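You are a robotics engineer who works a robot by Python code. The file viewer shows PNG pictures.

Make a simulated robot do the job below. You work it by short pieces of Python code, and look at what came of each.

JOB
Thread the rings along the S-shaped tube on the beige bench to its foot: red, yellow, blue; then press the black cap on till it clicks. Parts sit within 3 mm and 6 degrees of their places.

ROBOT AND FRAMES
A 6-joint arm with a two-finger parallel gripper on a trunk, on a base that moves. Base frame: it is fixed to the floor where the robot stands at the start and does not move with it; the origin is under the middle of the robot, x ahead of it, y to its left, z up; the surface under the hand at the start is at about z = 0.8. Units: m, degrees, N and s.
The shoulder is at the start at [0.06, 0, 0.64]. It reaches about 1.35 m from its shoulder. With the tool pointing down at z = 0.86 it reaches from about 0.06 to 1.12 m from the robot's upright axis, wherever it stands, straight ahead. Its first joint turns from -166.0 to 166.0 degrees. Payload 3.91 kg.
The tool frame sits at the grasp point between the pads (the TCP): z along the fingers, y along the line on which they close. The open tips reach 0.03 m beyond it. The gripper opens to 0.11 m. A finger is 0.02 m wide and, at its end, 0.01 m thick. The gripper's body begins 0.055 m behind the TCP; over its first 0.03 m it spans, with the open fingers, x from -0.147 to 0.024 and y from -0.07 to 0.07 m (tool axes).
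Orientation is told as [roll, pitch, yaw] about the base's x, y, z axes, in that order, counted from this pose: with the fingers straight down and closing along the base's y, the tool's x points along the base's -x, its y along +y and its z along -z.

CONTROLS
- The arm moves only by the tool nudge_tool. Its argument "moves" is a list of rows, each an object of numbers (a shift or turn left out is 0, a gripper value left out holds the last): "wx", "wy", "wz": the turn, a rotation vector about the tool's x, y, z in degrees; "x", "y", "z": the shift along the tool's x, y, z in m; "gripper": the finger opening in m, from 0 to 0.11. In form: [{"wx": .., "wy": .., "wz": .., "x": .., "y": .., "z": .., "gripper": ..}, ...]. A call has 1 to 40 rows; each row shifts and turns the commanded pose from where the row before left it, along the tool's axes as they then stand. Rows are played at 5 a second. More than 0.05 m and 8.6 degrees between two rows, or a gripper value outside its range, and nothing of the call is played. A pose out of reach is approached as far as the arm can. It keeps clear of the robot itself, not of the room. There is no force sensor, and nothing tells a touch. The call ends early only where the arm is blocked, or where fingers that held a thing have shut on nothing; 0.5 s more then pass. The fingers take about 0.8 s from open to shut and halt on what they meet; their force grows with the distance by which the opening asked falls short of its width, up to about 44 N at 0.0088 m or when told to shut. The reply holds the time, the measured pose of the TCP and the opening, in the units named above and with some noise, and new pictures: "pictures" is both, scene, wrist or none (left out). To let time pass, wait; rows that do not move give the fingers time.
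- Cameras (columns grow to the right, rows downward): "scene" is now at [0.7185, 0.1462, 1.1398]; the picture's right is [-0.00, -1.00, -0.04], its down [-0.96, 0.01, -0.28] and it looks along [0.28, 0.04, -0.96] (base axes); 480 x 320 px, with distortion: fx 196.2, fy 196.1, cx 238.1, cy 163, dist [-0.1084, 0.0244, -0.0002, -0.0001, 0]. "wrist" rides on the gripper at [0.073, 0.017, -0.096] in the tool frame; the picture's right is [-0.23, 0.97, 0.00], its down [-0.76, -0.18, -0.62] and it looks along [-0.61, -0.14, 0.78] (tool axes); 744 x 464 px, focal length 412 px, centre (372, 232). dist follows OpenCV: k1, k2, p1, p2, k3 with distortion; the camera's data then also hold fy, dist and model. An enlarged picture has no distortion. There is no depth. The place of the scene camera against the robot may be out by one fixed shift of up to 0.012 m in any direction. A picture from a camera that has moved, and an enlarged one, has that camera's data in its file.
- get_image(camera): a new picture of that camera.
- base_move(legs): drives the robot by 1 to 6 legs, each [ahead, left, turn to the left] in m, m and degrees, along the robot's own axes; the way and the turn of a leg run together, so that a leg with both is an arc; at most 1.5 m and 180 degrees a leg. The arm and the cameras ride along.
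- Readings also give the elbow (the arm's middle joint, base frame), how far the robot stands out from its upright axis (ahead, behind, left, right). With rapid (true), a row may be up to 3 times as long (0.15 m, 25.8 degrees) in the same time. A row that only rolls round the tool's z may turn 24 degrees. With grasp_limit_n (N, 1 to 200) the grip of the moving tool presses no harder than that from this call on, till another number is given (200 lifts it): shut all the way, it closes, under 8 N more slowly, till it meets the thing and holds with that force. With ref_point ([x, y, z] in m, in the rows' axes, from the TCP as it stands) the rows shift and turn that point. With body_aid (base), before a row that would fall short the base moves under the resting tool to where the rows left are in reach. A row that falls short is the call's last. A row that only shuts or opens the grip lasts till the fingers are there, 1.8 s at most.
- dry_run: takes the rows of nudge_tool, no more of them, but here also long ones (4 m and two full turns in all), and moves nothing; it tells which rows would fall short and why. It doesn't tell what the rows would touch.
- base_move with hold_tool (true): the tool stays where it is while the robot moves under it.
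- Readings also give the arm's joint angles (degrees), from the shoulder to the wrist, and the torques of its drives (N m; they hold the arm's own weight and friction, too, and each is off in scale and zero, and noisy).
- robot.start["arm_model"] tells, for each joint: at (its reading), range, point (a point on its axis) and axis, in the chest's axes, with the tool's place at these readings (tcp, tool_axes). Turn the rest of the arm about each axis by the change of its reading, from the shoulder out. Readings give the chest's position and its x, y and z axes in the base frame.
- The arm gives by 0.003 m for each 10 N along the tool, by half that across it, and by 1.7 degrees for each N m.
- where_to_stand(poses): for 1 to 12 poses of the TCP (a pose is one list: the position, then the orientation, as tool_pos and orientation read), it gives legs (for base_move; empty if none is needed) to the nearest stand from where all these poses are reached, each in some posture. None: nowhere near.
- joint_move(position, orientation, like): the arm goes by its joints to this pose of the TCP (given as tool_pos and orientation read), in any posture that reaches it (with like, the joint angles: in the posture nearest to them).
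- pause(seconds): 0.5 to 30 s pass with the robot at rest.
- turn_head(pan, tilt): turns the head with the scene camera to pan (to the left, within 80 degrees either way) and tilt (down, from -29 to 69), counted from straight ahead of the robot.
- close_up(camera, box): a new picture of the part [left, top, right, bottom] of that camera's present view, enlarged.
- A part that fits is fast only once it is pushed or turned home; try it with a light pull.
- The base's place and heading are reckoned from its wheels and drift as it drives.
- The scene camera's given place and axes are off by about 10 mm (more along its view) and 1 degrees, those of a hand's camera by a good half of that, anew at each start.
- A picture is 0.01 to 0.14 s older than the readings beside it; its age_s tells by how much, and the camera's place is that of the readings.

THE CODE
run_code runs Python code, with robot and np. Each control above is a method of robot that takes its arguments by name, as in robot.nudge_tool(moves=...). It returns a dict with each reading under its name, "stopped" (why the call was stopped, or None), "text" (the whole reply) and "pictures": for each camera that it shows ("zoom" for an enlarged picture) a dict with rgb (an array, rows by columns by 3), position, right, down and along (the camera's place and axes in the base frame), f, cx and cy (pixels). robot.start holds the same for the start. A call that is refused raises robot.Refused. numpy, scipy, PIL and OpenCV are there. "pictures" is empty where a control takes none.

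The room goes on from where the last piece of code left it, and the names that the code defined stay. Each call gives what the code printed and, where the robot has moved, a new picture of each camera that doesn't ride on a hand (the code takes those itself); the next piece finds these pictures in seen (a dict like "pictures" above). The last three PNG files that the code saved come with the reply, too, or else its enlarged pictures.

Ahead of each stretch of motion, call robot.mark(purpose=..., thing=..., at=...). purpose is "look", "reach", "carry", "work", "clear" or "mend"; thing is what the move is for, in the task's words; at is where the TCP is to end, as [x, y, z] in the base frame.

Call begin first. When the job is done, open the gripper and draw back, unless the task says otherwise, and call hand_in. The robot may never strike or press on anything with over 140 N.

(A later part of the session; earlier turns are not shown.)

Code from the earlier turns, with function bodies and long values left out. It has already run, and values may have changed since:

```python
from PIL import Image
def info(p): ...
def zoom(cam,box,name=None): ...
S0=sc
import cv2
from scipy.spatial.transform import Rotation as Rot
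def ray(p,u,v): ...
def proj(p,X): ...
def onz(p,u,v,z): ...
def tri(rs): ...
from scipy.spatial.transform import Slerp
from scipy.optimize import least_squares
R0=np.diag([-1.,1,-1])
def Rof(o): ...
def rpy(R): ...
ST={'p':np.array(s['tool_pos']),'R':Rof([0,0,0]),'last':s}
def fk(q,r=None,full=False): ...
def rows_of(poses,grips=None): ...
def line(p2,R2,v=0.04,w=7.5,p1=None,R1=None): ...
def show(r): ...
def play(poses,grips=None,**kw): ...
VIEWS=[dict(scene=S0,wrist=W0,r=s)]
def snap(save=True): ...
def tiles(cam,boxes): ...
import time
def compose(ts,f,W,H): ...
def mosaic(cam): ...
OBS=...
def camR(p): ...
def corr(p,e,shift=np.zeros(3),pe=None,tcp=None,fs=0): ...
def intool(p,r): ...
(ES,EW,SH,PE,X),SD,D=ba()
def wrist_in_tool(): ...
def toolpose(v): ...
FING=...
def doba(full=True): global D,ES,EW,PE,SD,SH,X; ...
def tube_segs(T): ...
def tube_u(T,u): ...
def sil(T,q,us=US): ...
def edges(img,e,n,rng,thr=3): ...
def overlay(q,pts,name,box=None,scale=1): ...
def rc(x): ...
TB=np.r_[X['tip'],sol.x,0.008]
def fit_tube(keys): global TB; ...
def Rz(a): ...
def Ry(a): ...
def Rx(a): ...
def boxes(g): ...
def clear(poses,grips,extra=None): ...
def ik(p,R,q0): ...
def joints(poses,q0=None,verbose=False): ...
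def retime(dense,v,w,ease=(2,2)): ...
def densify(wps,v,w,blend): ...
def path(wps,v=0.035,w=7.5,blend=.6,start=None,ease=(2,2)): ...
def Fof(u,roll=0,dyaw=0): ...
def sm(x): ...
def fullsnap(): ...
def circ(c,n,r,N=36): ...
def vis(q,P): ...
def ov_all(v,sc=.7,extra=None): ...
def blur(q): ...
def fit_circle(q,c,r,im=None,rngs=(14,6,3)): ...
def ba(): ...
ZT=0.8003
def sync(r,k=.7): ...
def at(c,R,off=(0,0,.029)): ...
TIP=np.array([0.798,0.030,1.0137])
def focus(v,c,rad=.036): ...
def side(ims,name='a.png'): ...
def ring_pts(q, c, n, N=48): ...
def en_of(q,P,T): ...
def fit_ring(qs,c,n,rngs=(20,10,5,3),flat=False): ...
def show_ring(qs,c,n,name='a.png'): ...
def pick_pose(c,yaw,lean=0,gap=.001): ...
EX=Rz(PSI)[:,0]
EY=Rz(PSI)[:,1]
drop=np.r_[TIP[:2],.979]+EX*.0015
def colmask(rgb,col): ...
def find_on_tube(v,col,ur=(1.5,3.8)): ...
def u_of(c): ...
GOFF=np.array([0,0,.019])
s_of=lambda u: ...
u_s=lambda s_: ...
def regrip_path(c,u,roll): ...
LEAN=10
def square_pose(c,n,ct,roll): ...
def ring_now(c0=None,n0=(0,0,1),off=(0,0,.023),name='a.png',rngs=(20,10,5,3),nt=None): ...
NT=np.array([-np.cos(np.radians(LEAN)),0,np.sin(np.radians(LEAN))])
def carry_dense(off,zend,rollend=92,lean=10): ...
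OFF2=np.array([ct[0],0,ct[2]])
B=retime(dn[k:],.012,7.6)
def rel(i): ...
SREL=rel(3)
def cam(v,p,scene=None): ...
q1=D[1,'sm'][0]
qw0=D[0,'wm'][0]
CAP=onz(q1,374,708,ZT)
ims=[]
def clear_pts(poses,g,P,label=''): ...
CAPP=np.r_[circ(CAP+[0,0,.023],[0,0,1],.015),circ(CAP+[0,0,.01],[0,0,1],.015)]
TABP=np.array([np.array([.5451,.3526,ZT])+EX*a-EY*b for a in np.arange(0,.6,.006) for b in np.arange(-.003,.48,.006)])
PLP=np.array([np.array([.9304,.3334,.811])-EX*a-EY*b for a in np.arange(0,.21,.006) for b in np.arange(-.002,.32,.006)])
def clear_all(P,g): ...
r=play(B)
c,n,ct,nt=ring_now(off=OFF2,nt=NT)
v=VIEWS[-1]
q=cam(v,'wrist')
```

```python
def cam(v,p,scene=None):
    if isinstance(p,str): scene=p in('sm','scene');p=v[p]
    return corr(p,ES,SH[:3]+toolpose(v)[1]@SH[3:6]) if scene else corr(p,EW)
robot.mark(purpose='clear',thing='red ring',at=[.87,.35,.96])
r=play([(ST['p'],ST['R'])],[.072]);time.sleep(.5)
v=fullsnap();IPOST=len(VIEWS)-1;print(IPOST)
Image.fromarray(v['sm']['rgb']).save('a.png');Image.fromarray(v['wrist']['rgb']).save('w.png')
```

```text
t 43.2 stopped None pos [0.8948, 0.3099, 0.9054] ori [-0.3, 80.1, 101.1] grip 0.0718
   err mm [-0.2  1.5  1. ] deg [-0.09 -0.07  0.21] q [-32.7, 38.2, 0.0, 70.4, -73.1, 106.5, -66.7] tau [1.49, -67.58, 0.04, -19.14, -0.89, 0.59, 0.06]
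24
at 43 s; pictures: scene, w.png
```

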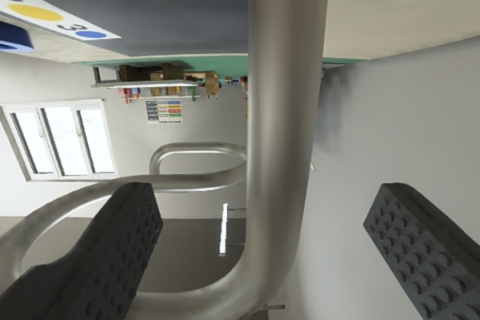

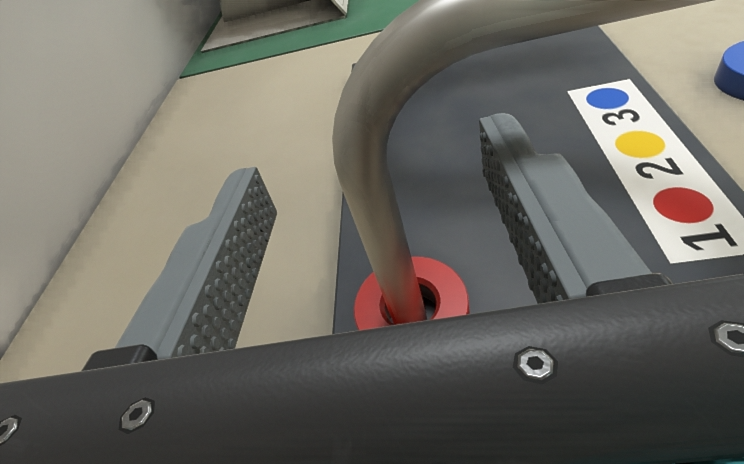

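View /workdir/runs/start0/a.png

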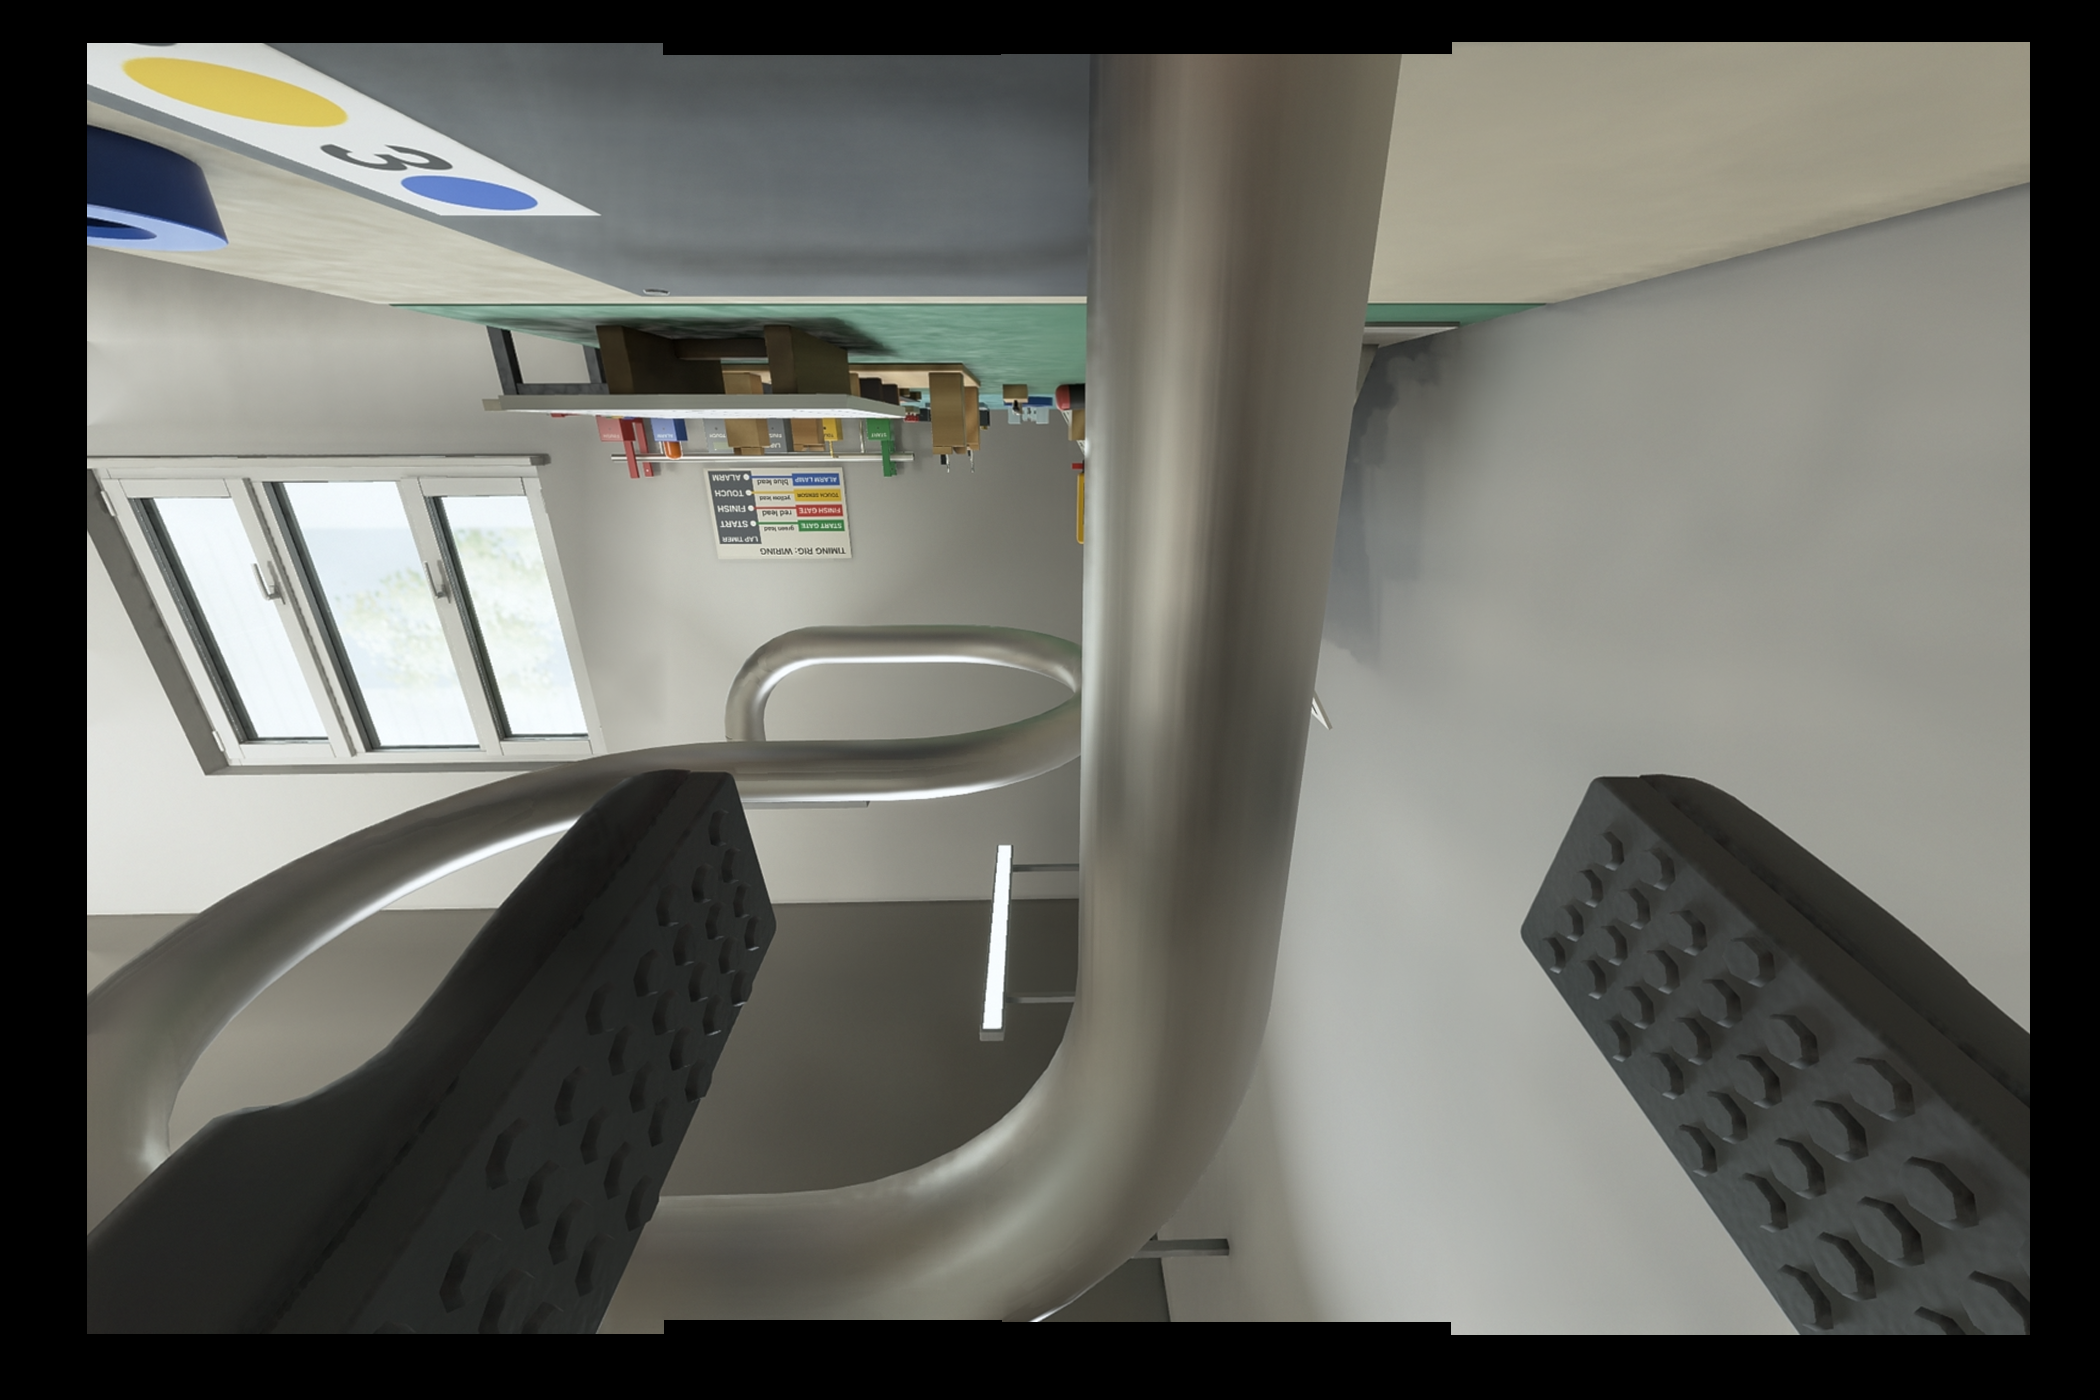

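```python
i=IPOST;v=VIEWS[i]
OBS[i,'sm']=dict(l1=(441,215),l2=(601,215.5),db=(473,194),dy=(241,95),s1=(656,292))
FING[i,'sm']=[((732,770),(-1,1)),((778,927),(1,1)),((1594,776),(-1,-1)),((1518,935),(1,-1))]
q=cam(v,'wm');im=blur(q);o={}
for n_ in('dr','dy','db'):
    u,x,k,m=fit_circle(q,X[n_],.0124,im,(12,6,3));o[n_]=tuple(u);print(n_,x,k,m)
gray=cv2.cvtColor(q['rgb'],cv2.COLOR_RGB2GRAY)
for n_ in('l1','l2','l4'):
    u0=proj(q,X[n_]).astype(np.float32);u=cv2.cornerSubPix(gray,u0.copy()[None],(14,14),(-1,-1),(3,50,.001))[0,0];o[n_]=tuple(u.astype(float));print(n_,u-u0[0])
OBS[i,'wm']=o
doba(False);print({i:np.round(p[:3]*1e3,2) for i,p in PE.items()})
TB0=TB.copy();fit_tube([k for k in D if k[0]!=3])
FOOT=tube_u(TB,9)[0];print(FOOT)
q=D[IPOST,'wm'][0];c,n=fit_ring([q],FOOT+[-.003,0,.0085],[0,0,1],(12,8,4,2));print(c-FOOT)
P,T,K=ring_pts(q,c,n);u=proj(q,c)[0].astype(int);overlay(q,np.r_[proj(q,P[K]),sil(TB,q)[0]],'a.png',[u[0]-220,u[1]-220,u[0]+220,u[1]+100],2.5);
```

```text
dr [0.7672 0.2197 0.0124] 72 0.23245591231178125
dy [0.7751 0.1706 0.0124] 72 0.24464641505935208
db [0.7829 0.1214 0.0124] 72 0.22758345179202327
l1 [5.3358 1.2758]
l2 [3.996  2.9923]
l4 [7.092  1.9048]
ES [-0.2203  6.228  -6.2437] [-1.1514 -0.3023  0.062 ] EW [0.9301 1.5207 6.3413] [ 0.1878 -0.1586 -0.2044] [-5.3197 -6.2868  1.5212 -0.5419  0.5054  1.72   -0.2328  0.7885 -0.3352]
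blue [0.6883 0.104  0.8172] [0.3 0.3 0.4]
dy [0.775  0.1695 0.8113] [0.3 0.3 0.4]
red [ 0.7    -0.0006  0.8169] [0.3 0.3 0.5]
s1 [0.7849 0.0007 0.8117] [0.4 0.3 0.5]
s2 [0.9662 0.0298 0.8117] [0.6 0.4 0.6]
s4 [0.9197 0.3197 0.8113] [0.6 0.6 0.6]
t1 [ 0.6202 -0.1191  0.8001] [0.4 0.5 0.8]
tip [0.7973 0.0303 1.0136] [0.4 0.3 0.5]
yel [0.6339 0.2635 0.8171] [0.4 0.4 0.5]
(0, 'sm') {'red': 0.6, 'blue': 0.6, 'yel': 0.4, 'dr': 0.4, 'dy': 0.5, 'db': 0.7, 'l1': 0.5, 'l2': 0.6, 'l3': 0.1, 's1': 0.6, 's2': 0.4, 's3': 0.2, 'tip': 0.7, 'w1': 0.5, 'w2': 0.4, 'w3': 0.2, 't1': 1.1}
(0, 'wm') {'red': 0.9, 'blue': 0.7, 'yel': 0.4, 'dr': 0.5, 'dy': 0.4, 'db': 0.7, 'l1': 0.6, 'l2': 0.4, 'l3': 0.6, 'l4': 0.4, 's1': 0.3, 's2': 0.6}
(1, 'sm') {'red': 0.1, 'blue': 0.2, 'dr': 0.1, 'dy': 0.5, 'db': 0.5, 'l1': 0.5, 'l2': 1.3, 'l3': 0.3, 's1': 0.3, 's2': 0.4, 'tip': 0.1, 'w1': 1.0, 'w2': 1.2, 'w3': 0.3, 'w4': 0.3, 'w5': 0.5, 'w6': 0.7, 'w9': 0.2, 'w10': 0.3, 't1': 0.1, 's4': 1.4}
(1, 'wm') {'red': 0.4, 'dr': 0.5, 'dy': 0.3, 'db': 0.3, 'l1': 0.2, 'l2': 0.6, 'l4': 0.9, 's1': 0.2, 's2': 0.2, 's4': 0.9, 'tip': 1.0, 'w1': 0.7, 'w2': 1.0, 'w3': 0.6, 'w4': 0.4, 'w5': 0.1, 'w6': 0.9, 'w9': 0.3, 'w10': 0.4, 't1': 0.3, 'fing': [[-0.3, -1.3], [1.2, -2.9], [-0.9, 1.8], [-0.8, 0.3]]}
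(2, 'sm') {'red': 0.3, 'blue': 0.5, 'yel': 0.8, 'dr': 0.4, 'dy': 0.6, 'db': 0.5, 'l1': 0.4, 'l3': 0.3, 'l4': 0.5, 's3': 0.2, 'w4': 0.6, 'w5': 0.3, 'w6': 0.8, 't1': 0.9, 'fing': [[-0.8, -10.0], [5.2, -1.1], [6.4, 2.1], [5.0, 1.6]]}
(3, 'sm') {'red': 0.1, 'blue': 1.4, 'l1': 0.5, 'fing': [[-0.2, -10.8], [2.2, -8.9], [-7.3, -9.5], [-7.0, -7.7]]}
(3, 'wm') {'red': 0.6, 'blue': 1.3, 's1': 0.6, 'db': 0.4, 'dy': 0.7, 'w10': 0.3, 'w1': 0.3, 'fing': [[0.4, -0.1], [0.4, -1.7], [0.2, 1.6], [0.2, -8.3]]}
(24, 'sm') {'l1': 1.0, 'l2': 0.3, 'db': 1.7, 'dy': 0.5, 's1': 0.9, 'fing': [[-3.3, 8.1], [-2.6, 8.1], [1.4, 6.8], [-0.5, 6.9]]}
(24, 'wm') {'dr': 0.5, 'dy': 0.8, 'db': 0.7, 'l1': 0.4, 'l2': 0.2, 'l4': 0.4}
{0: array([0.27, 0.08, 0.15]), 1: array([ 0.73, -0.14,  0.02]), 2: array([-0.73, -0.23, -0.42]), 3: array([-0.32,  0.  , -0.15]), 24: array([0.04, 0.29, 0.39])}
[ 797.82   30.08 1013.56  945.47  160.99   40.17   49.39   60.04   39.6    59.85   51.44   38.96    7.95] 9.223859405237599 926 0.49919914062327775
[0.8979 0.2892 0.81  ]
 ring [0.8962 0.2875 0.8188] [ 0.0027 -0.0011  1.    ] pts 66 med 0.19
[-0.0017 -0.0018  0.0088]
at 43 s; pictures: a.png
```

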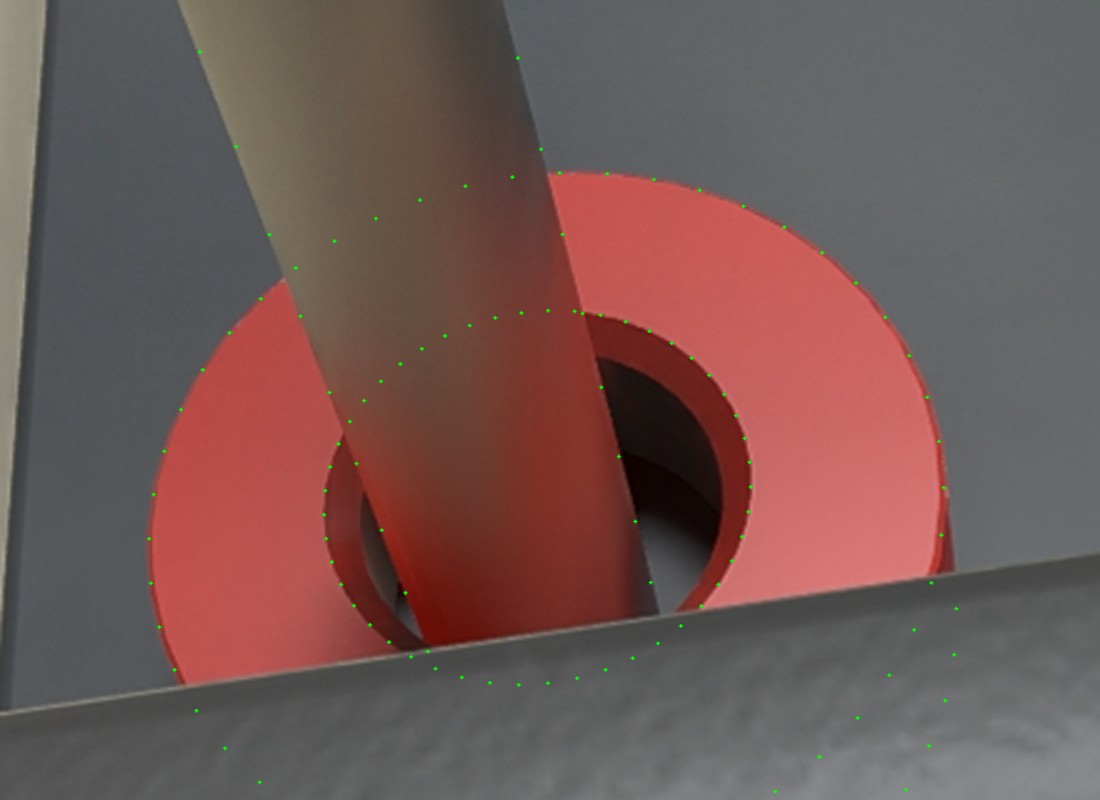

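```python
TB=np.array([.7982,.0300,1.0137,.9457,np.radians(9.17),.04,.05,.06,.04,.06,.05,.04,.008]);PSI=9.17;EX=Rz(PSI)[:,0];EY=Rz(PSI)[:,1]
SEG=np.r_[0,np.cumsum(tube_segs(TB))];FOOT=tube_u(TB,9)[0];print(FOOT)
def mid(Ra,Rb,t): return Slerp([0,1],Rot.from_matrix([Ra,Rb]))(t).as_matrix()
pp,Rp=pick_pose(X['yel'],38,0,.0012)
p0,Ra=ST['p'],ST['R']
P=path([(p0+[-.012,.04,.014],Ra),(np.array([.76,.36,.915]),mid(Ra,Rp,.5)),(pp+[.005,.02,.05],mid(Ra,Rp,.97)),(pp+[0,0,.025],Rp),(pp,Rp)],v=[.02,.035,.035,.02,.012],w=8)
print(len(P));clear_all(P,.072);joints(P);print(robot.dry_run(moves=rows_of(P))['text'])
clear_pts(P,.072,circ(X['yel'],[0,0,1],.026),'yel')
```

```text
[0.8982 0.2892 0.81  ]
19
 clear {'head': (38.2, 0), 'neck': (43.6, 17), 'palm': (35.5, 12), 'wrist': (49.2, 16), 'wcam': (94.4, 0), 'f+': (22.5, 1), 'f-': (25.4, 4)}
 low {'head': 0.8079, 'neck': 0.8088, 'palm': 0.8865, 'wrist': 0.8747, 'wcam': 0.9107, 'f+': 0.8015, 'f-': 0.8015}
  cap {'head': (46.5, 0)}
  bench {'head': (16.5, 0), 'neck': (18.1, 0), 'f+': (1.2, 18), 'f-': (1.2, 18)}
 qmin [-35.   6.   0.  67. -73.  65. -68.] qmax [-25.  39.   0. 108.   0. 112. -13.] maxstep [2. 4. 0. 5. 7. 6. 6.] err 0.0
every row is in reach
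  yel {'head': (39.6, 18), 'f+': (10.1, 18), 'f-': (10.0, 16)}
at 43 s; pictures: scene
```

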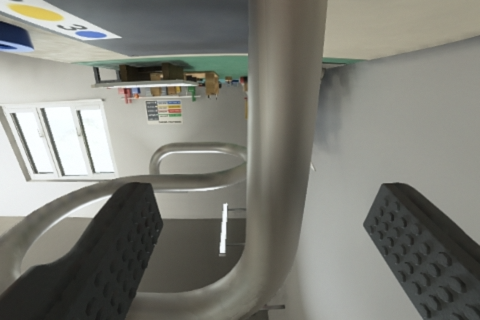

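```python
P=path([(p0+[-.014,.036,.014],mid(Ra,Rp,.07)),(np.array([.76,.36,.915]),mid(Ra,Rp,.5)),(pp+[.005,.02,.05],mid(Ra,Rp,.97)),(pp+[0,0,.025],Rp),(pp,Rp)],v=[.02,.035,.035,.02,.012],w=8)
clear_all(P,.072);joints(P)
robot.mark(purpose='reach',thing='yellow ring',at=pp.tolist())
r=play(P)
c,n,ct,nt=ring_now()
```

```text
clear {'head': (38.6, 0), 'neck': (43.6, 17), 'palm': (35.7, 11), 'wrist': (49.2, 16), 'wcam': (93.6, 0), 'f+': (24.6, 0), 'f-': (20.6, 3)}
 low {'head': 0.8092, 'neck': 0.8101, 'palm': 0.8865, 'wrist': 0.8757, 'wcam': 0.9107, 'f+': 0.8015, 'f-': 0.8015}
  cap {'head': (46.3, 0)}
  bench {'head': (17.9, 0), 'neck': (19.9, 0), 'f+': (1.2, 18), 'f-': (1.2, 18)}
 qmin [-35.   6.   0.  65. -72.  65. -67.] qmax [-25.  39.   0. 108.   0. 111. -13.] maxstep [2. 4. 0. 5. 7. 6. 6.] err 0.0
t 47.5 stopped None pos [0.632, 0.2648, 0.8312] ori [-0.2, 0.0, 38.2] grip 0.0718
   err mm [-1.9  1.3 -0.3] deg [-0.16 -0.12  0.2 ] q [-24.9, 6.1, 0.0, 108.5, -0.2, 65.2, -13.3] tau [1.34, -35.65, 0.0, -19.35, 0.18, -0.06, 0.0]
 ring [0.6347 0.2638 0.8087] [-0.0023  0.0008  1.    ] pts 113 med 0.26
 in tool [-0.0023 -0.0011  0.0236] [-0.0012 -0.0008 -1.    ] tool err [-1.8 -0.2  0.8]
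at 47 s; pictures: scene, a.png
```

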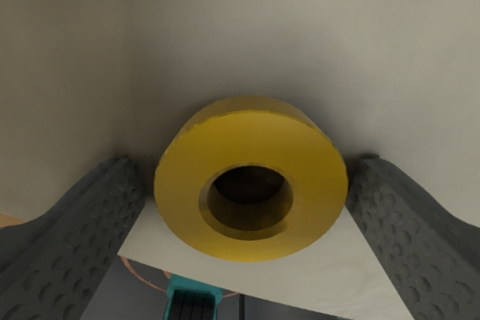

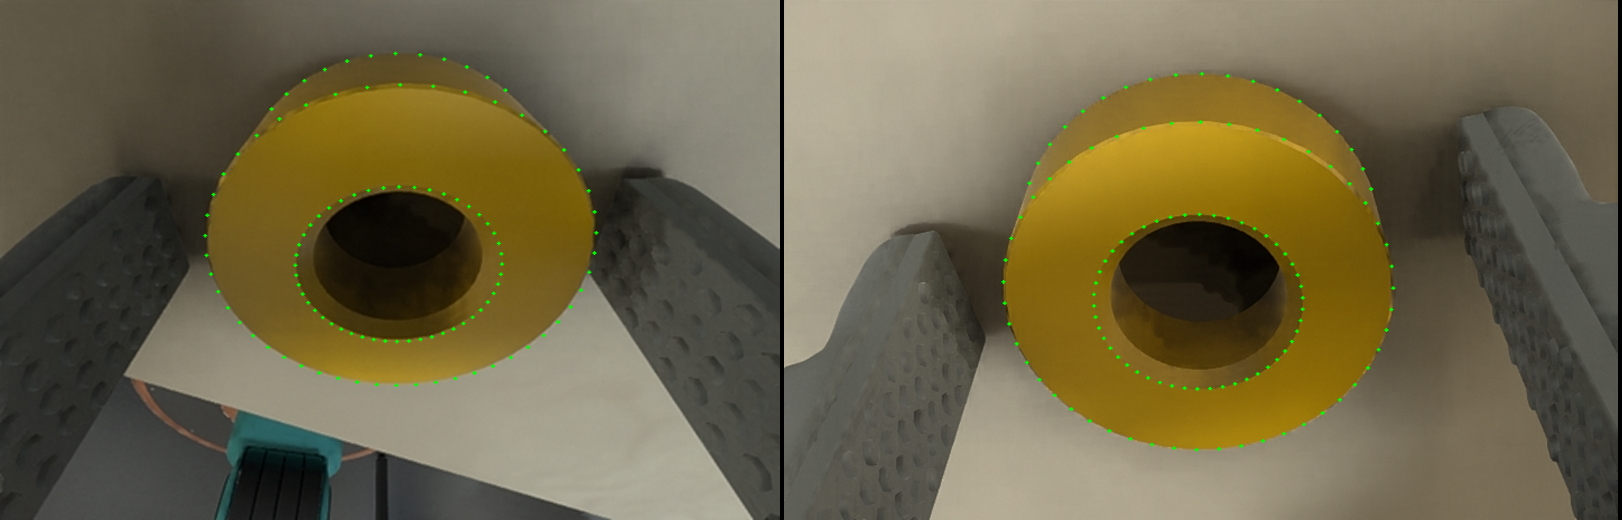

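```python
g=(ST['p']+ST['R']@np.array([-.0015,-.0008,.0005]),ST['R'])
r=play([g,g],[.062,.045])
c,n,ct,nt=ring_now(name='b.png')
assert .048<r['grip_width']<.053 and ct[2]<.0245
OFF=np.array([ct[0],0,ct[2]]);Rt=Rof([0,0,PSI])
P=path([at([.635,.258,.95],Rp,OFF),at([.69,.18,1.025],Rof([0,0,28]),OFF),at(TIP+[-.010,.014,.032],Rof([0,0,PSI+1]),OFF),at(TIP+[0,0,.017],Rt,OFF)],v=[.028,.03,.03,.012],blend=.8)
print(len(P));clear(P,.052);joints(P)
robot.mark(purpose='carry',thing='yellow ring',at=at(drop,Rt,OFF)[0].tolist())
r=play(P)
c,n,ct,nt=ring_now();print('vs tip',c-TIP)
```

```text
t 48.1 stopped None pos [0.634, 0.2644, 0.8301] ori [0.2, 0.0, 38.1] grip 0.0496
   err mm [-1.6  0.6 -0.9] deg [0.16 0.12 0.1 ] q [-24.7, 6.3, 0.0, 108.2, 0.2, 65.4, -13.7] tau [0.32, -34.11, 0.08, -19.69, 0.23, 0.01, 0.04]
 ring [0.6355 0.263  0.8084] [ 0.0024 -0.0032  1.    ] pts 112 med 0.28
 in tool [-0.0015 -0.      0.0233] [ 0.0003 -0.0001 -1.    ] tool err [-1.2 -1.8  0.7]
19
 clear {'head': (39.3, 1), 'neck': (42.5, 1), 'palm': (53.6, 0), 'wrist': (47.7, 0), 'wcam': (145.5, 18), 'f+': (20.8, 18), 'f-': (19.7, 16)}
 low {'head': 0.8495, 'neck': 0.9349, 'palm': 0.8949, 'wrist': 0.9399, 'wcam': 0.9191, 'f+': 0.8099, 'f-': 0.8099}
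 qmin [-25.   4.   0.  75.   0.  66. -14.] qmax [ -2.  14.   0. 107.   0.  92.  -7.] maxstep [2. 1. 0. 3. 0. 3. 1.] err 0.0
t 52.5 stopped None pos [0.7942, 0.0296, 1.0529] ori [0.1, -0.1, 9.2] grip 0.0496
   err mm [-2.3 -0.2 -1.1] deg [ 0.11 -0.08  0.03] q [-2.3, 13.6, 0.0, 75.3, 0.2, 90.8, -6.9] tau [0.9, -44.55, -0.35, -20.82, 0.13, -0.03, 0.02]
 ring [0.7978 0.0292 1.0318] [-0.0014 -0.0037  1.    ] pts 109 med 0.28
 in tool [-0.0016 -0.      0.0233] [-0.0006  0.0001 -1.    ] tool err [-0.3 -0.8  1.1]
vs tip [-0.0002 -0.0008  0.0181]
at 52 s; pictures: scene, b.png, a.png
```

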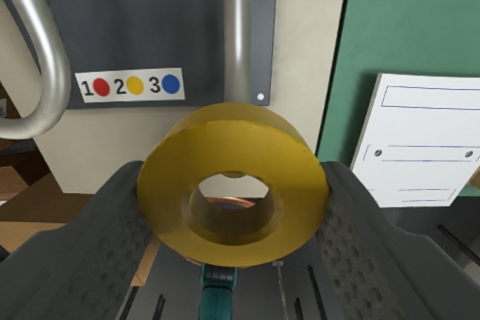

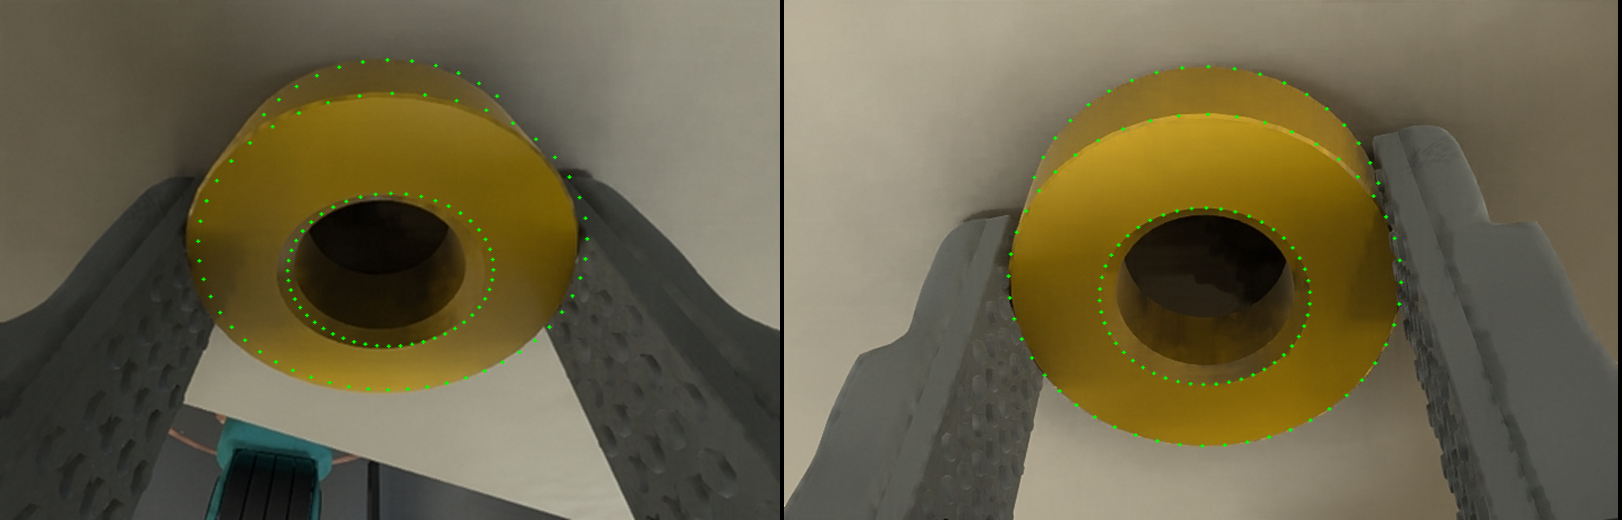

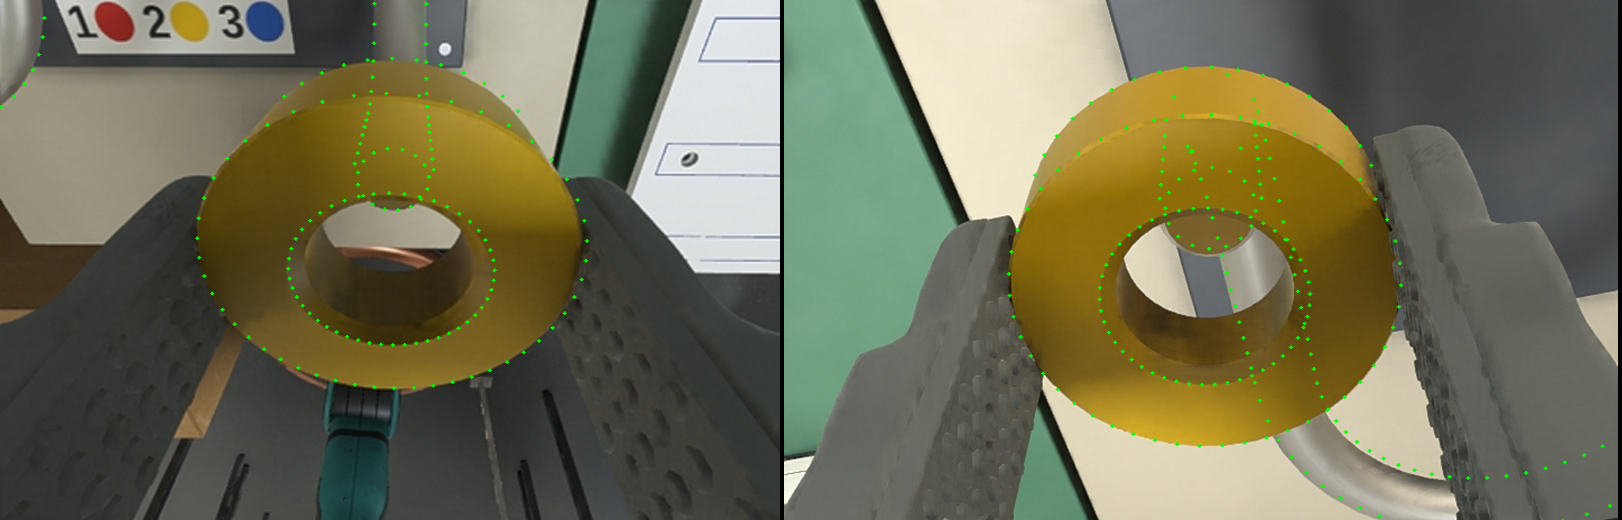

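```python
P=path([at(TIP+EX*.0005+[0,0,-.015],Rt,OFF),at(drop,Rt,OFF)],v=.012,ease=(1,1))
r=play(P);assert not r['stopped'] and abs(r['tool_pos'][2]-ST['p'][2])<.004
r=play([(ST['p'],ST['R'])],[.070])
def hang(col):
    for i in range(2):
        time.sleep(1.5);v=snap(False);sc_,u=find_on_tube(v,col);print(sc_,u)
        p_,t_=tube_u(TB,u);qs=focus(v,p_-[0,0,.004])[-1:]
        c,n=fit_ring(qs,p_-[0,0,.004],t_,(25,15,10,5,3));show_ring(qs,c,n);u,d=u_of(c);print(u,d,Fof(u).T@n)
    return c,n,u
RC,RN,RU=hang('yel')
```

```text
t 54.0 stopped None pos [0.7966, 0.0307, 1.0017] ori [0.1, -0.1, 9.2] grip 0.0496
   err mm [-1.4  0.7 -0.6] deg [ 0.11 -0.08  0.03] q [-2.3, 13.4, 0.0, 80.9, 0.2, 85.4, -6.9] tau [0.94, -45.73, -0.14, -21.14, 0.24, -0.09, 0.01]
t 54.5 stopped None pos [0.7973, 0.0297, 1.0012] ori [0.1, -0.1, 9.2] grip 0.0696
   err mm [-0.7 -0.3 -1.1] deg [ 0.11 -0.08  0.03] q [-2.3, 13.5, 0.0, 80.7, 0.2, 85.5, -6.9] tau [0.9, -45.49, 0.05, -20.59, 0.18, 0.02, 0.04]
0.674504041146216 3.1200000000000014
 ring [0.9055 0.0516 0.9414] [0.7967 0.6042 0.0121] pts 67 med 0.23
3.1075896580483735 [-0.0002  0.001  -0.0043] [0.9886 0.1502 0.0121]
0.6745155751778268 3.1200000000000014
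 ring [0.9055 0.0516 0.9414] [0.7964 0.6047 0.0119] pts 68 med 0.24
3.1075896580483735 [-0.0002  0.001  -0.0043] [0.9885 0.1508 0.0119]
at 55 s; pictures: scene, a.png
```

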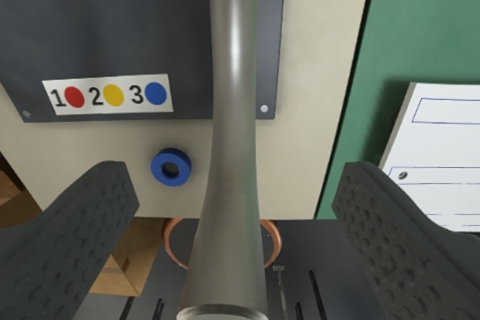

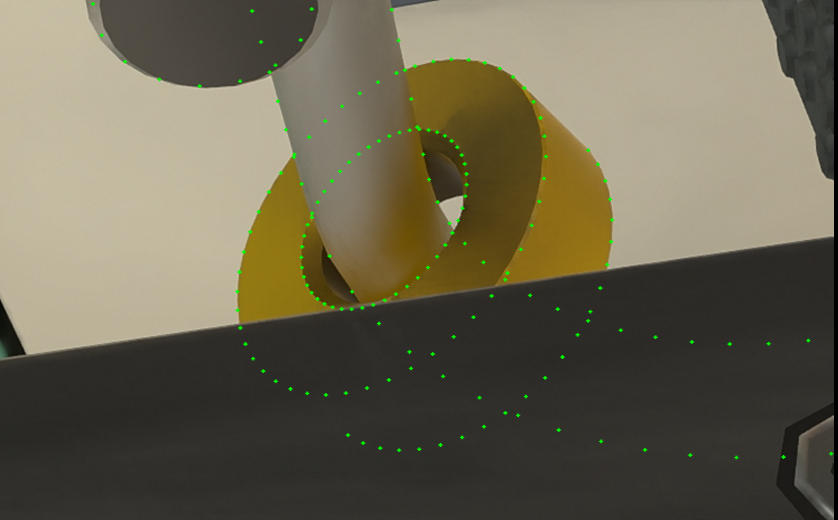

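```python
def regrip_path(c,u,roll,dy):
    R=Fof(u,roll,dy)@Ry(-LEAN)@R0;g=at(c,R,GOFF)
    return path([(ST['p']+EX*.04+[0,0,.002],mid(ST['R'],R,.3)),(g[0]-R[:,2]*.034,R),g],v=[.02,.02,.014],blend=.6)
RC,RN,RU=hang('yel')
G=regrip_path(RC,RU,-10,11);print(len(G));clear(G,.07)
robot.mark(purpose='reach',thing='yellow ring',at=G[-1][0].tolist())
r=play(G)
c,n,ct,nt=ring_now(RC,RN,rngs=(30,20,10,5,3));print(u_of(c),np.degrees(np.arcsin(nt[1])))
```

```text
0.6750796373437883 3.1200000000000014
 ring [0.9055 0.0516 0.9414] [0.7964 0.6046 0.0121] pts 66 med 0.22
3.1075896580483735 [-0.0002  0.001  -0.0043] [0.9885 0.1507 0.0121]
0.6740940254652301 3.1200000000000014
 ring [0.9054 0.0516 0.9414] [0.7965 0.6045 0.0132] pts 68 med 0.24
3.1075896580483735 [-0.0003  0.001  -0.0043] [0.9885 0.1505 0.0132]
10
 clear {'head': (29.2, 0), 'neck': (83.6, 0), 'palm': (43.4, 0), 'wrist': (49.9, 9), 'wcam': (19.4, 9), 'f+': (20.5, 9), 'f-': (25.6, 7)}
 low {'head': 0.9726, 'neck': 1.045, 'palm': 0.9969, 'wrist': 1.0387, 'wcam': 1.0181, 'f+': 0.9351, 'f-': 0.9202}
t 57.1 stopped None pos [0.9034, 0.0464, 0.9597] ori [10.2, -9.8, 37.6] grip 0.0696
   err mm [-1.6 -0.6 -0.2] deg [ 0.01  0.07 -0.17] q [0.2, 24.1, 0.0, 70.7, 14.1, 83.9, -40.0] tau [0.9, -57.14, -0.14, -20.7, 0.51, -0.08, 0.06]
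 ring [0.9046 0.0499 0.9397] [0.7979 0.6027 0.004 ] pts 100 med 0.28
 in tool [-0.     -0.0002  0.0196] [-0.9865 -0.0395  0.1592] tool err [-0.9 -1.7 -1.1]
(np.float64(3.1000834028356965), array([-0.0004, -0.0002, -0.006 ])) -2.263157783610979
at 57 s; pictures: scene, a.png
```

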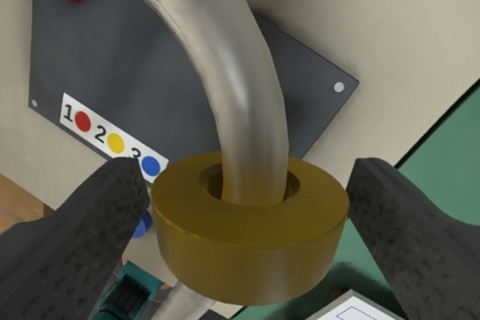

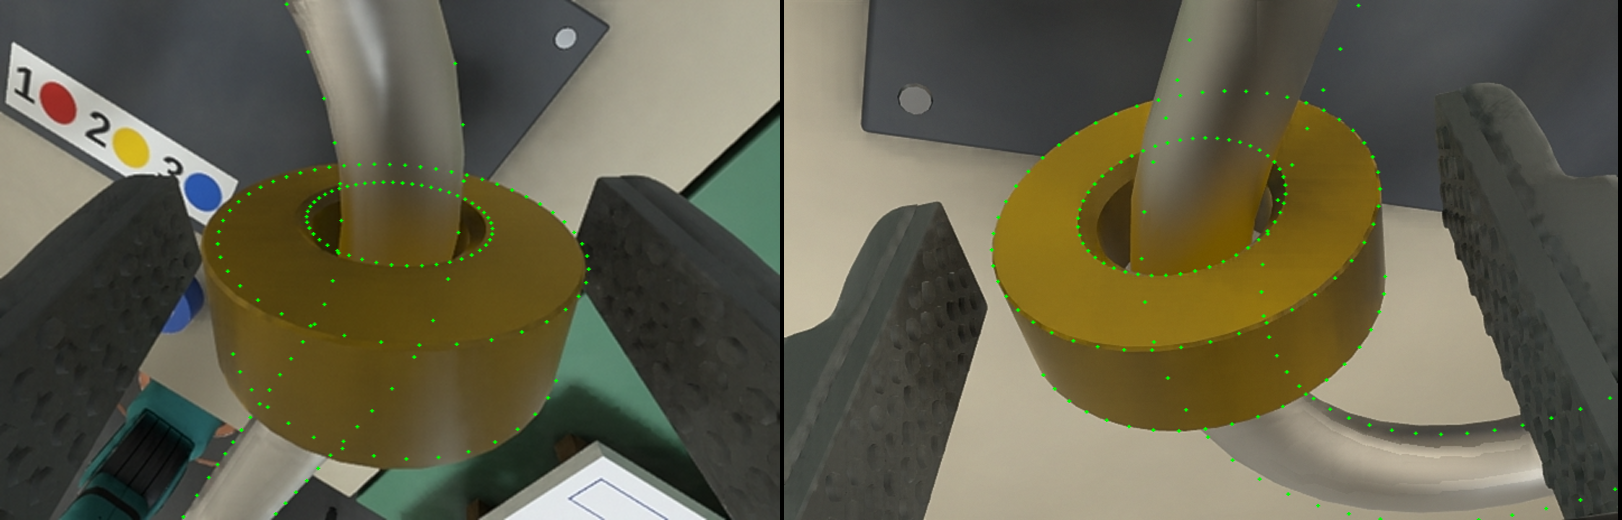

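```python
def tube_shift(qs,us,rngs=(10,5,3)):
    x=np.zeros(3);ims=[blur(q) for q in qs]
    def sh(q,x): q=dict(q);q['position']=q['position']-x;return q
    for rng in rngs:
        M=[edges(im,*sil(TB,sh(q,x),us),rng*min(1,q['f']/800),2) for q,im in zip(qs,ims)]
        def f(x):
            r=[x/.002]
            for q,(m,ok) in zip(qs,M): e,n_=sil(TB,sh(q,x),us);r.append(np.sum((e-m)*n_,1)[ok])
            return np.concatenate(r)
        so=least_squares(f,x,x_scale=1e-3,loss='cauchy',f_scale=rng/4);x=so.x
    print(' tube shift',np.round(x*1e3,2),len(so.fun),np.median(np.abs(so.fun)));return x
UP=np.linspace(6.5,8.8,70)
vr=VIEWS[IPOST-1];x=tube_shift([cam(vr,'wrist')],UP)
tp,tR=toolpose(vr);cr,_=fit_ring([cam(vr,'wrist')],tp+tR@OFF2,[0,0,1],(4,2));print('red vs post before release',cr-FOOT-x)
g=(ST['p'],Rz(-1.5)@ST['R'])
r=play([g,g],[.06,.045])
c,n,ct,nt=ring_now(off=GOFF,nt=NT,name='b.png');print(u_of(c))
assert .048<r['grip_width']<.053
OFF2=np.array([ct[0],0,ct[2]])
def plan_carry(off,bias):
    dn,us=carry_dense(off,.899);dn=[(p+np.array(bias)*sm((u-6)/2)-np.array([0,0,.0004]),R) for (p,R),u in zip(dn,us)];k=np.searchsorted(us,5.25)
    A=retime(dn[:k+1],.012,7.3);B=retime(dn[k:],.012,7.6);print(len(A),len(B))
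    clear(A,.052);Q=joints(A);clear_all(B,.052);Q=joints(B,Q[-1])
    t=robot.dry_run(moves=rows_of(A[1::2]+B[1::2]))['text'];print(t);assert t.startswith('every')
    return A,B
A,B=plan_carry(OFF2,[.0014,.0008,0])
robot.mark(purpose='carry',thing='yellow ring',at=B[-1][0].tolist())
r=play(A)
c,n,ct,nt=ring_now(off=OFF2,nt=NT);print(u_of(c))
```

```text
tube shift [ 1.34 -0.73  0.17] 96 0.3100541928854058
 ring [0.8984 0.2886 0.9006] [-0.0031 -0.027   0.9996] pts 103 med 0.25
red vs post before release [-0.0011  0.0001  0.0904]
t 58.1 stopped None pos [0.9052, 0.0469, 0.9593] ori [10.3, -9.4, 36.7] grip 0.0507
   err mm [ 0.2 -0.1 -0.6] deg [-0.15  0.45  0.44] q [0.2, 24.0, 0.0, 70.8, 14.1, 83.6, -39.1] tau [1.01, -56.89, 0.26, -20.77, 0.54, 0.04, -0.02]
 ring [0.9052 0.0498 0.942 ] [0.7923 0.6098 0.0194] pts 102 med 0.69
 in tool [-0.0004  0.      0.0181] [-0.9889 -0.0084  0.1486] tool err [-0.6 -1.9 -0.3]
(np.float64(3.1000834028356965), array([ 0.0001, -0.0005, -0.0037]))
31 39
 clear {'head': (29.9, 15), 'neck': (86.6, 26), 'palm': (42.0, 27), 'wrist': (52.3, 0), 'wcam': (21.4, 0), 'f+': (12.8, 17), 'f-': (12.3, 26)}
 low {'head': 0.9738, 'neck': 1.0462, 'palm': 0.9981, 'wrist': 1.0399, 'wcam': 1.0192, 'f+': 0.9318, 'f-': 0.9229}
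 qmin [ -11.   16.    0.   60.    2.   84. -166.] qmax [  0.  31.   0.  81.  14.  97. -41.] maxstep [1. 1. 0. 2. 1. 2. 7.] err 0.0
 clear {'head': (29.9, 1), 'neck': (102.9, 2), 'palm': (58.1, 36), 'wrist': (58.2, 0), 'wcam': (28.3, 0), 'f+': (13.4, 36), 'f-': (13.4, 0)}
 low {'head': 0.8035, 'neck': 0.8044, 'palm': 0.881, 'wrist': 0.8703, 'wcam': 0.9358, 'f+': 0.8871, 'f-': 0.8871}
  cap {'head': (42.8, 35)}
  bench {'head': (10.0, 38), 'neck': (9.7, 38)}
 qmin [ -33.   12.    0.   70.  -75.   70. -123.] qmax [-11.  39.   0.  88.  10. 107.  24.] maxstep [2. 2. 0. 2. 7. 4. 9.] err 0.0
every row is in reach
t 64.8 stopped None pos [0.7842, 0.1644, 0.9633] ori [0.1, -9.9, 135.5] grip 0.0507
   err mm [-1.9 -0.2  0.2] deg [-0.14 -0.    0.01] q [-10.6, 16.2, 0.0, 81.5, 8.1, 87.9, -125.7] tau [1.41, -48.25, -0.11, -20.42, 0.43, 0.43, 0.01]
 ring [0.783  0.1669 0.9445] [-0.7116  0.7021  0.0266] pts 97 med 0.69
 in tool [-0.0004  0.      0.018 ] [-0.9892 -0.0035  0.1467] tool err [-0.6 -0.2 -0.9]
(np.float64(5.254378648874061), array([-0.0003,  0.0006, -0.0012]))
at 65 s; pictures: scene, b.png, a.png
```

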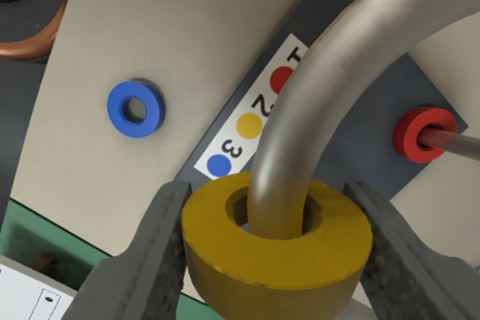

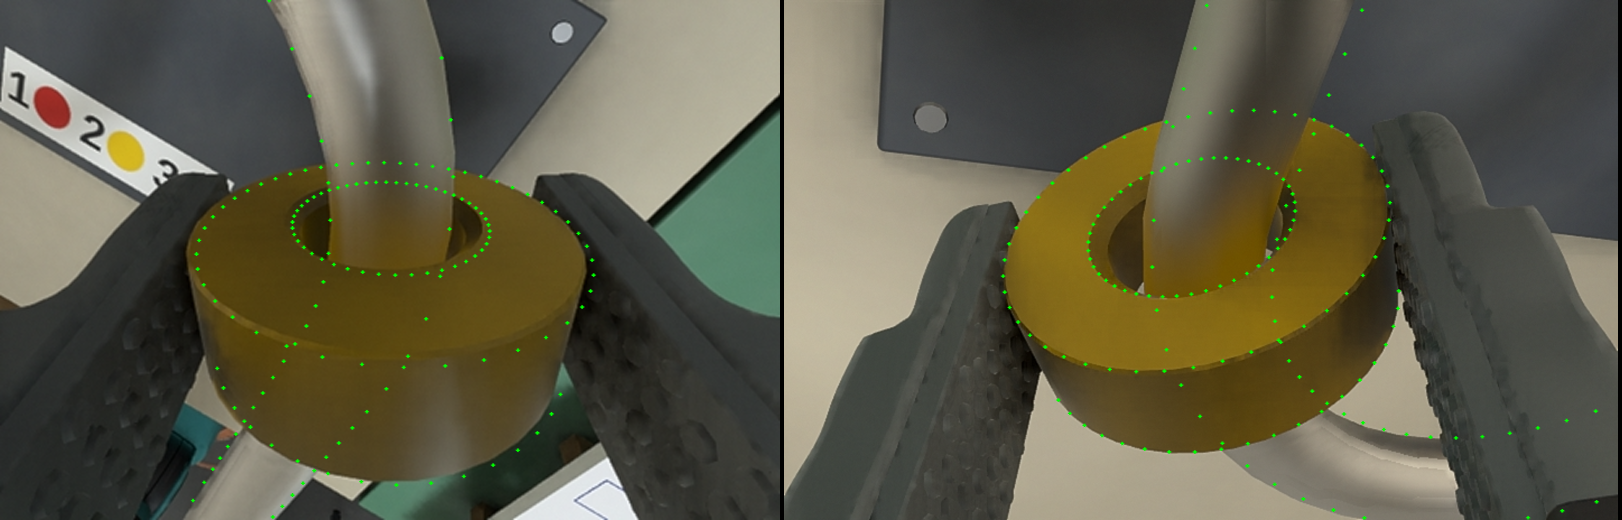

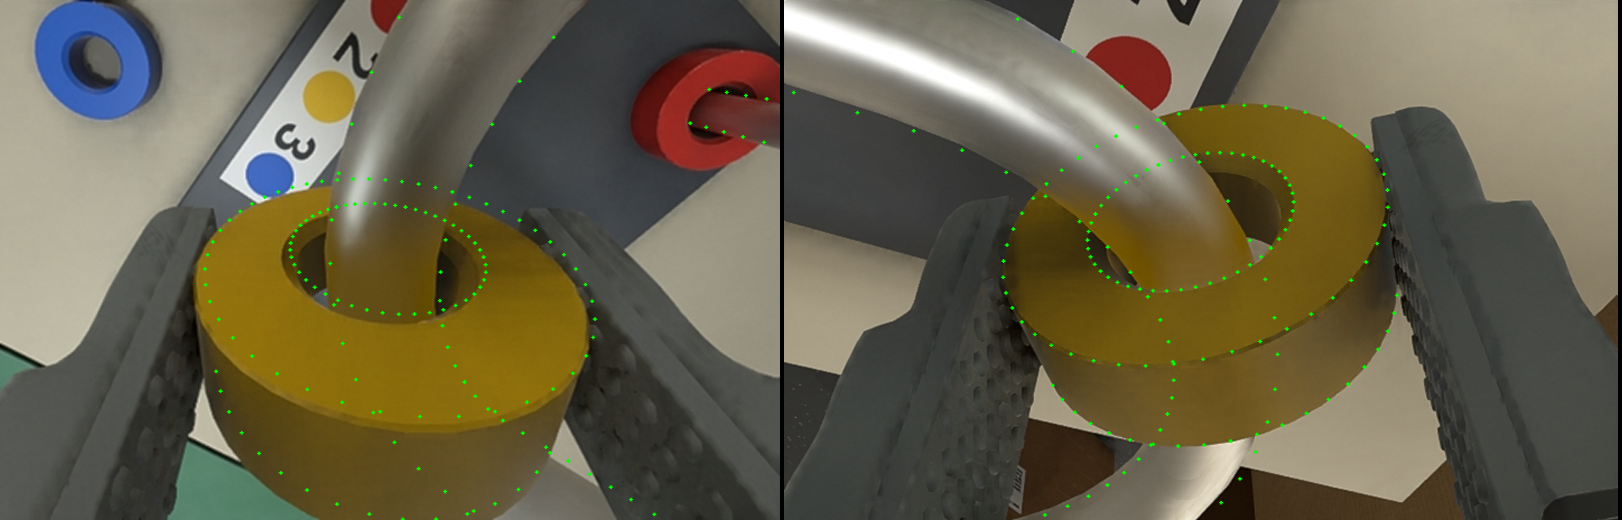

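```python
v=VIEWS[-1];q=focus(v,FOOT+[0,0,.02],.06)[0]
c_,n_=fit_ring([q],FOOT+[-.002,-.002,.0085],[0,0,1],(10,6,3,2),flat=True);x=tube_shift([q],np.linspace(8.3,8.78,30));print('red off',c_-FOOT-x);show_ring([q],c_,n_,'c.png')
def level_end(B,off,nt):
    n=B[-1][1]@nt;rv=np.cross(n,[0,0,-1.]);print('level by',np.degrees(rv));out=[]
    for i,(p,R) in enumerate(B):
        k=sm((i-(len(B)-14))/13);out.append(at(p+R@off+[0,0,.003*k],Rot.from_rotvec(rv*k).as_matrix()@R,off))
    return out
B2=level_end(B,OFF2,np.array([nt[0],-.006,nt[2]]));clear_all(B2,.052);joints(B2)
r=play(B2)
c,n,ct,nt=ring_now(off=OFF2,nt=NT);x=tube_shift([cam(VIEWS[-1],'wrist')],UP);print('vs post',c-FOOT-x)
```

```text
ring [0.8969 0.287  0.819 ] [-0. -0.  1.] pts 103 med 0.25
 tube shift [ 0.99 -0.57  0.  ] 49 0.2836673185653748
red off [-0.0022 -0.0016  0.009 ]
level by [-1.5989  0.0347  0.    ]
 clear {'head': (29.1, 35), 'neck': (102.9, 2), 'palm': (58.8, 36), 'wrist': (58.2, 0), 'wcam': (28.3, 0), 'f+': (11.5, 36), 'f-': (13.4, 0)}
 low {'head': 0.8023, 'neck': 0.8036, 'palm': 0.8814, 'wrist': 0.8696, 'wcam': 0.9358, 'f+': 0.8905, 'f-': 0.8901}
  cap {'head': (43.0, 35)}
  bench {'head': (8.9, 38), 'neck': (7.2, 38)}
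 qmin [ -33.   12.    0.   70.  -76.   70. -123.] qmax [-11.  39.   0.  88.  10. 107.  24.] maxstep [2. 2. 0. 2. 7. 4. 9.] err 0.0
t 72.9 stopped None pos [0.8941, 0.3074, 0.9055] ori [3.2, 81.7, 104.4] grip 0.0507
   err mm [-2.  -0.2  0.8] deg [-0.17  0.09  0.07] q [-32.5, 38.4, 0.0, 70.5, -74.5, 106.9, -67.3] tau [1.02, -68.83, -0.19, -19.56, -0.98, 0.67, 0.07]
 ring [0.8985 0.2896 0.9038] [ 0.0079 -0.0219 -0.9997] pts 90 med 0.28
 in tool [-0.0005 -0.      0.0184] [-0.9856 -0.0118  0.1685] tool err [-1.2 -0.2  2.3]
 tube shift [0.07 0.22 1.49] 99 0.2147570372240111
vs post [0.0003 0.0001 0.0923]
at 73 s; pictures: scene, c.png, a.png
```

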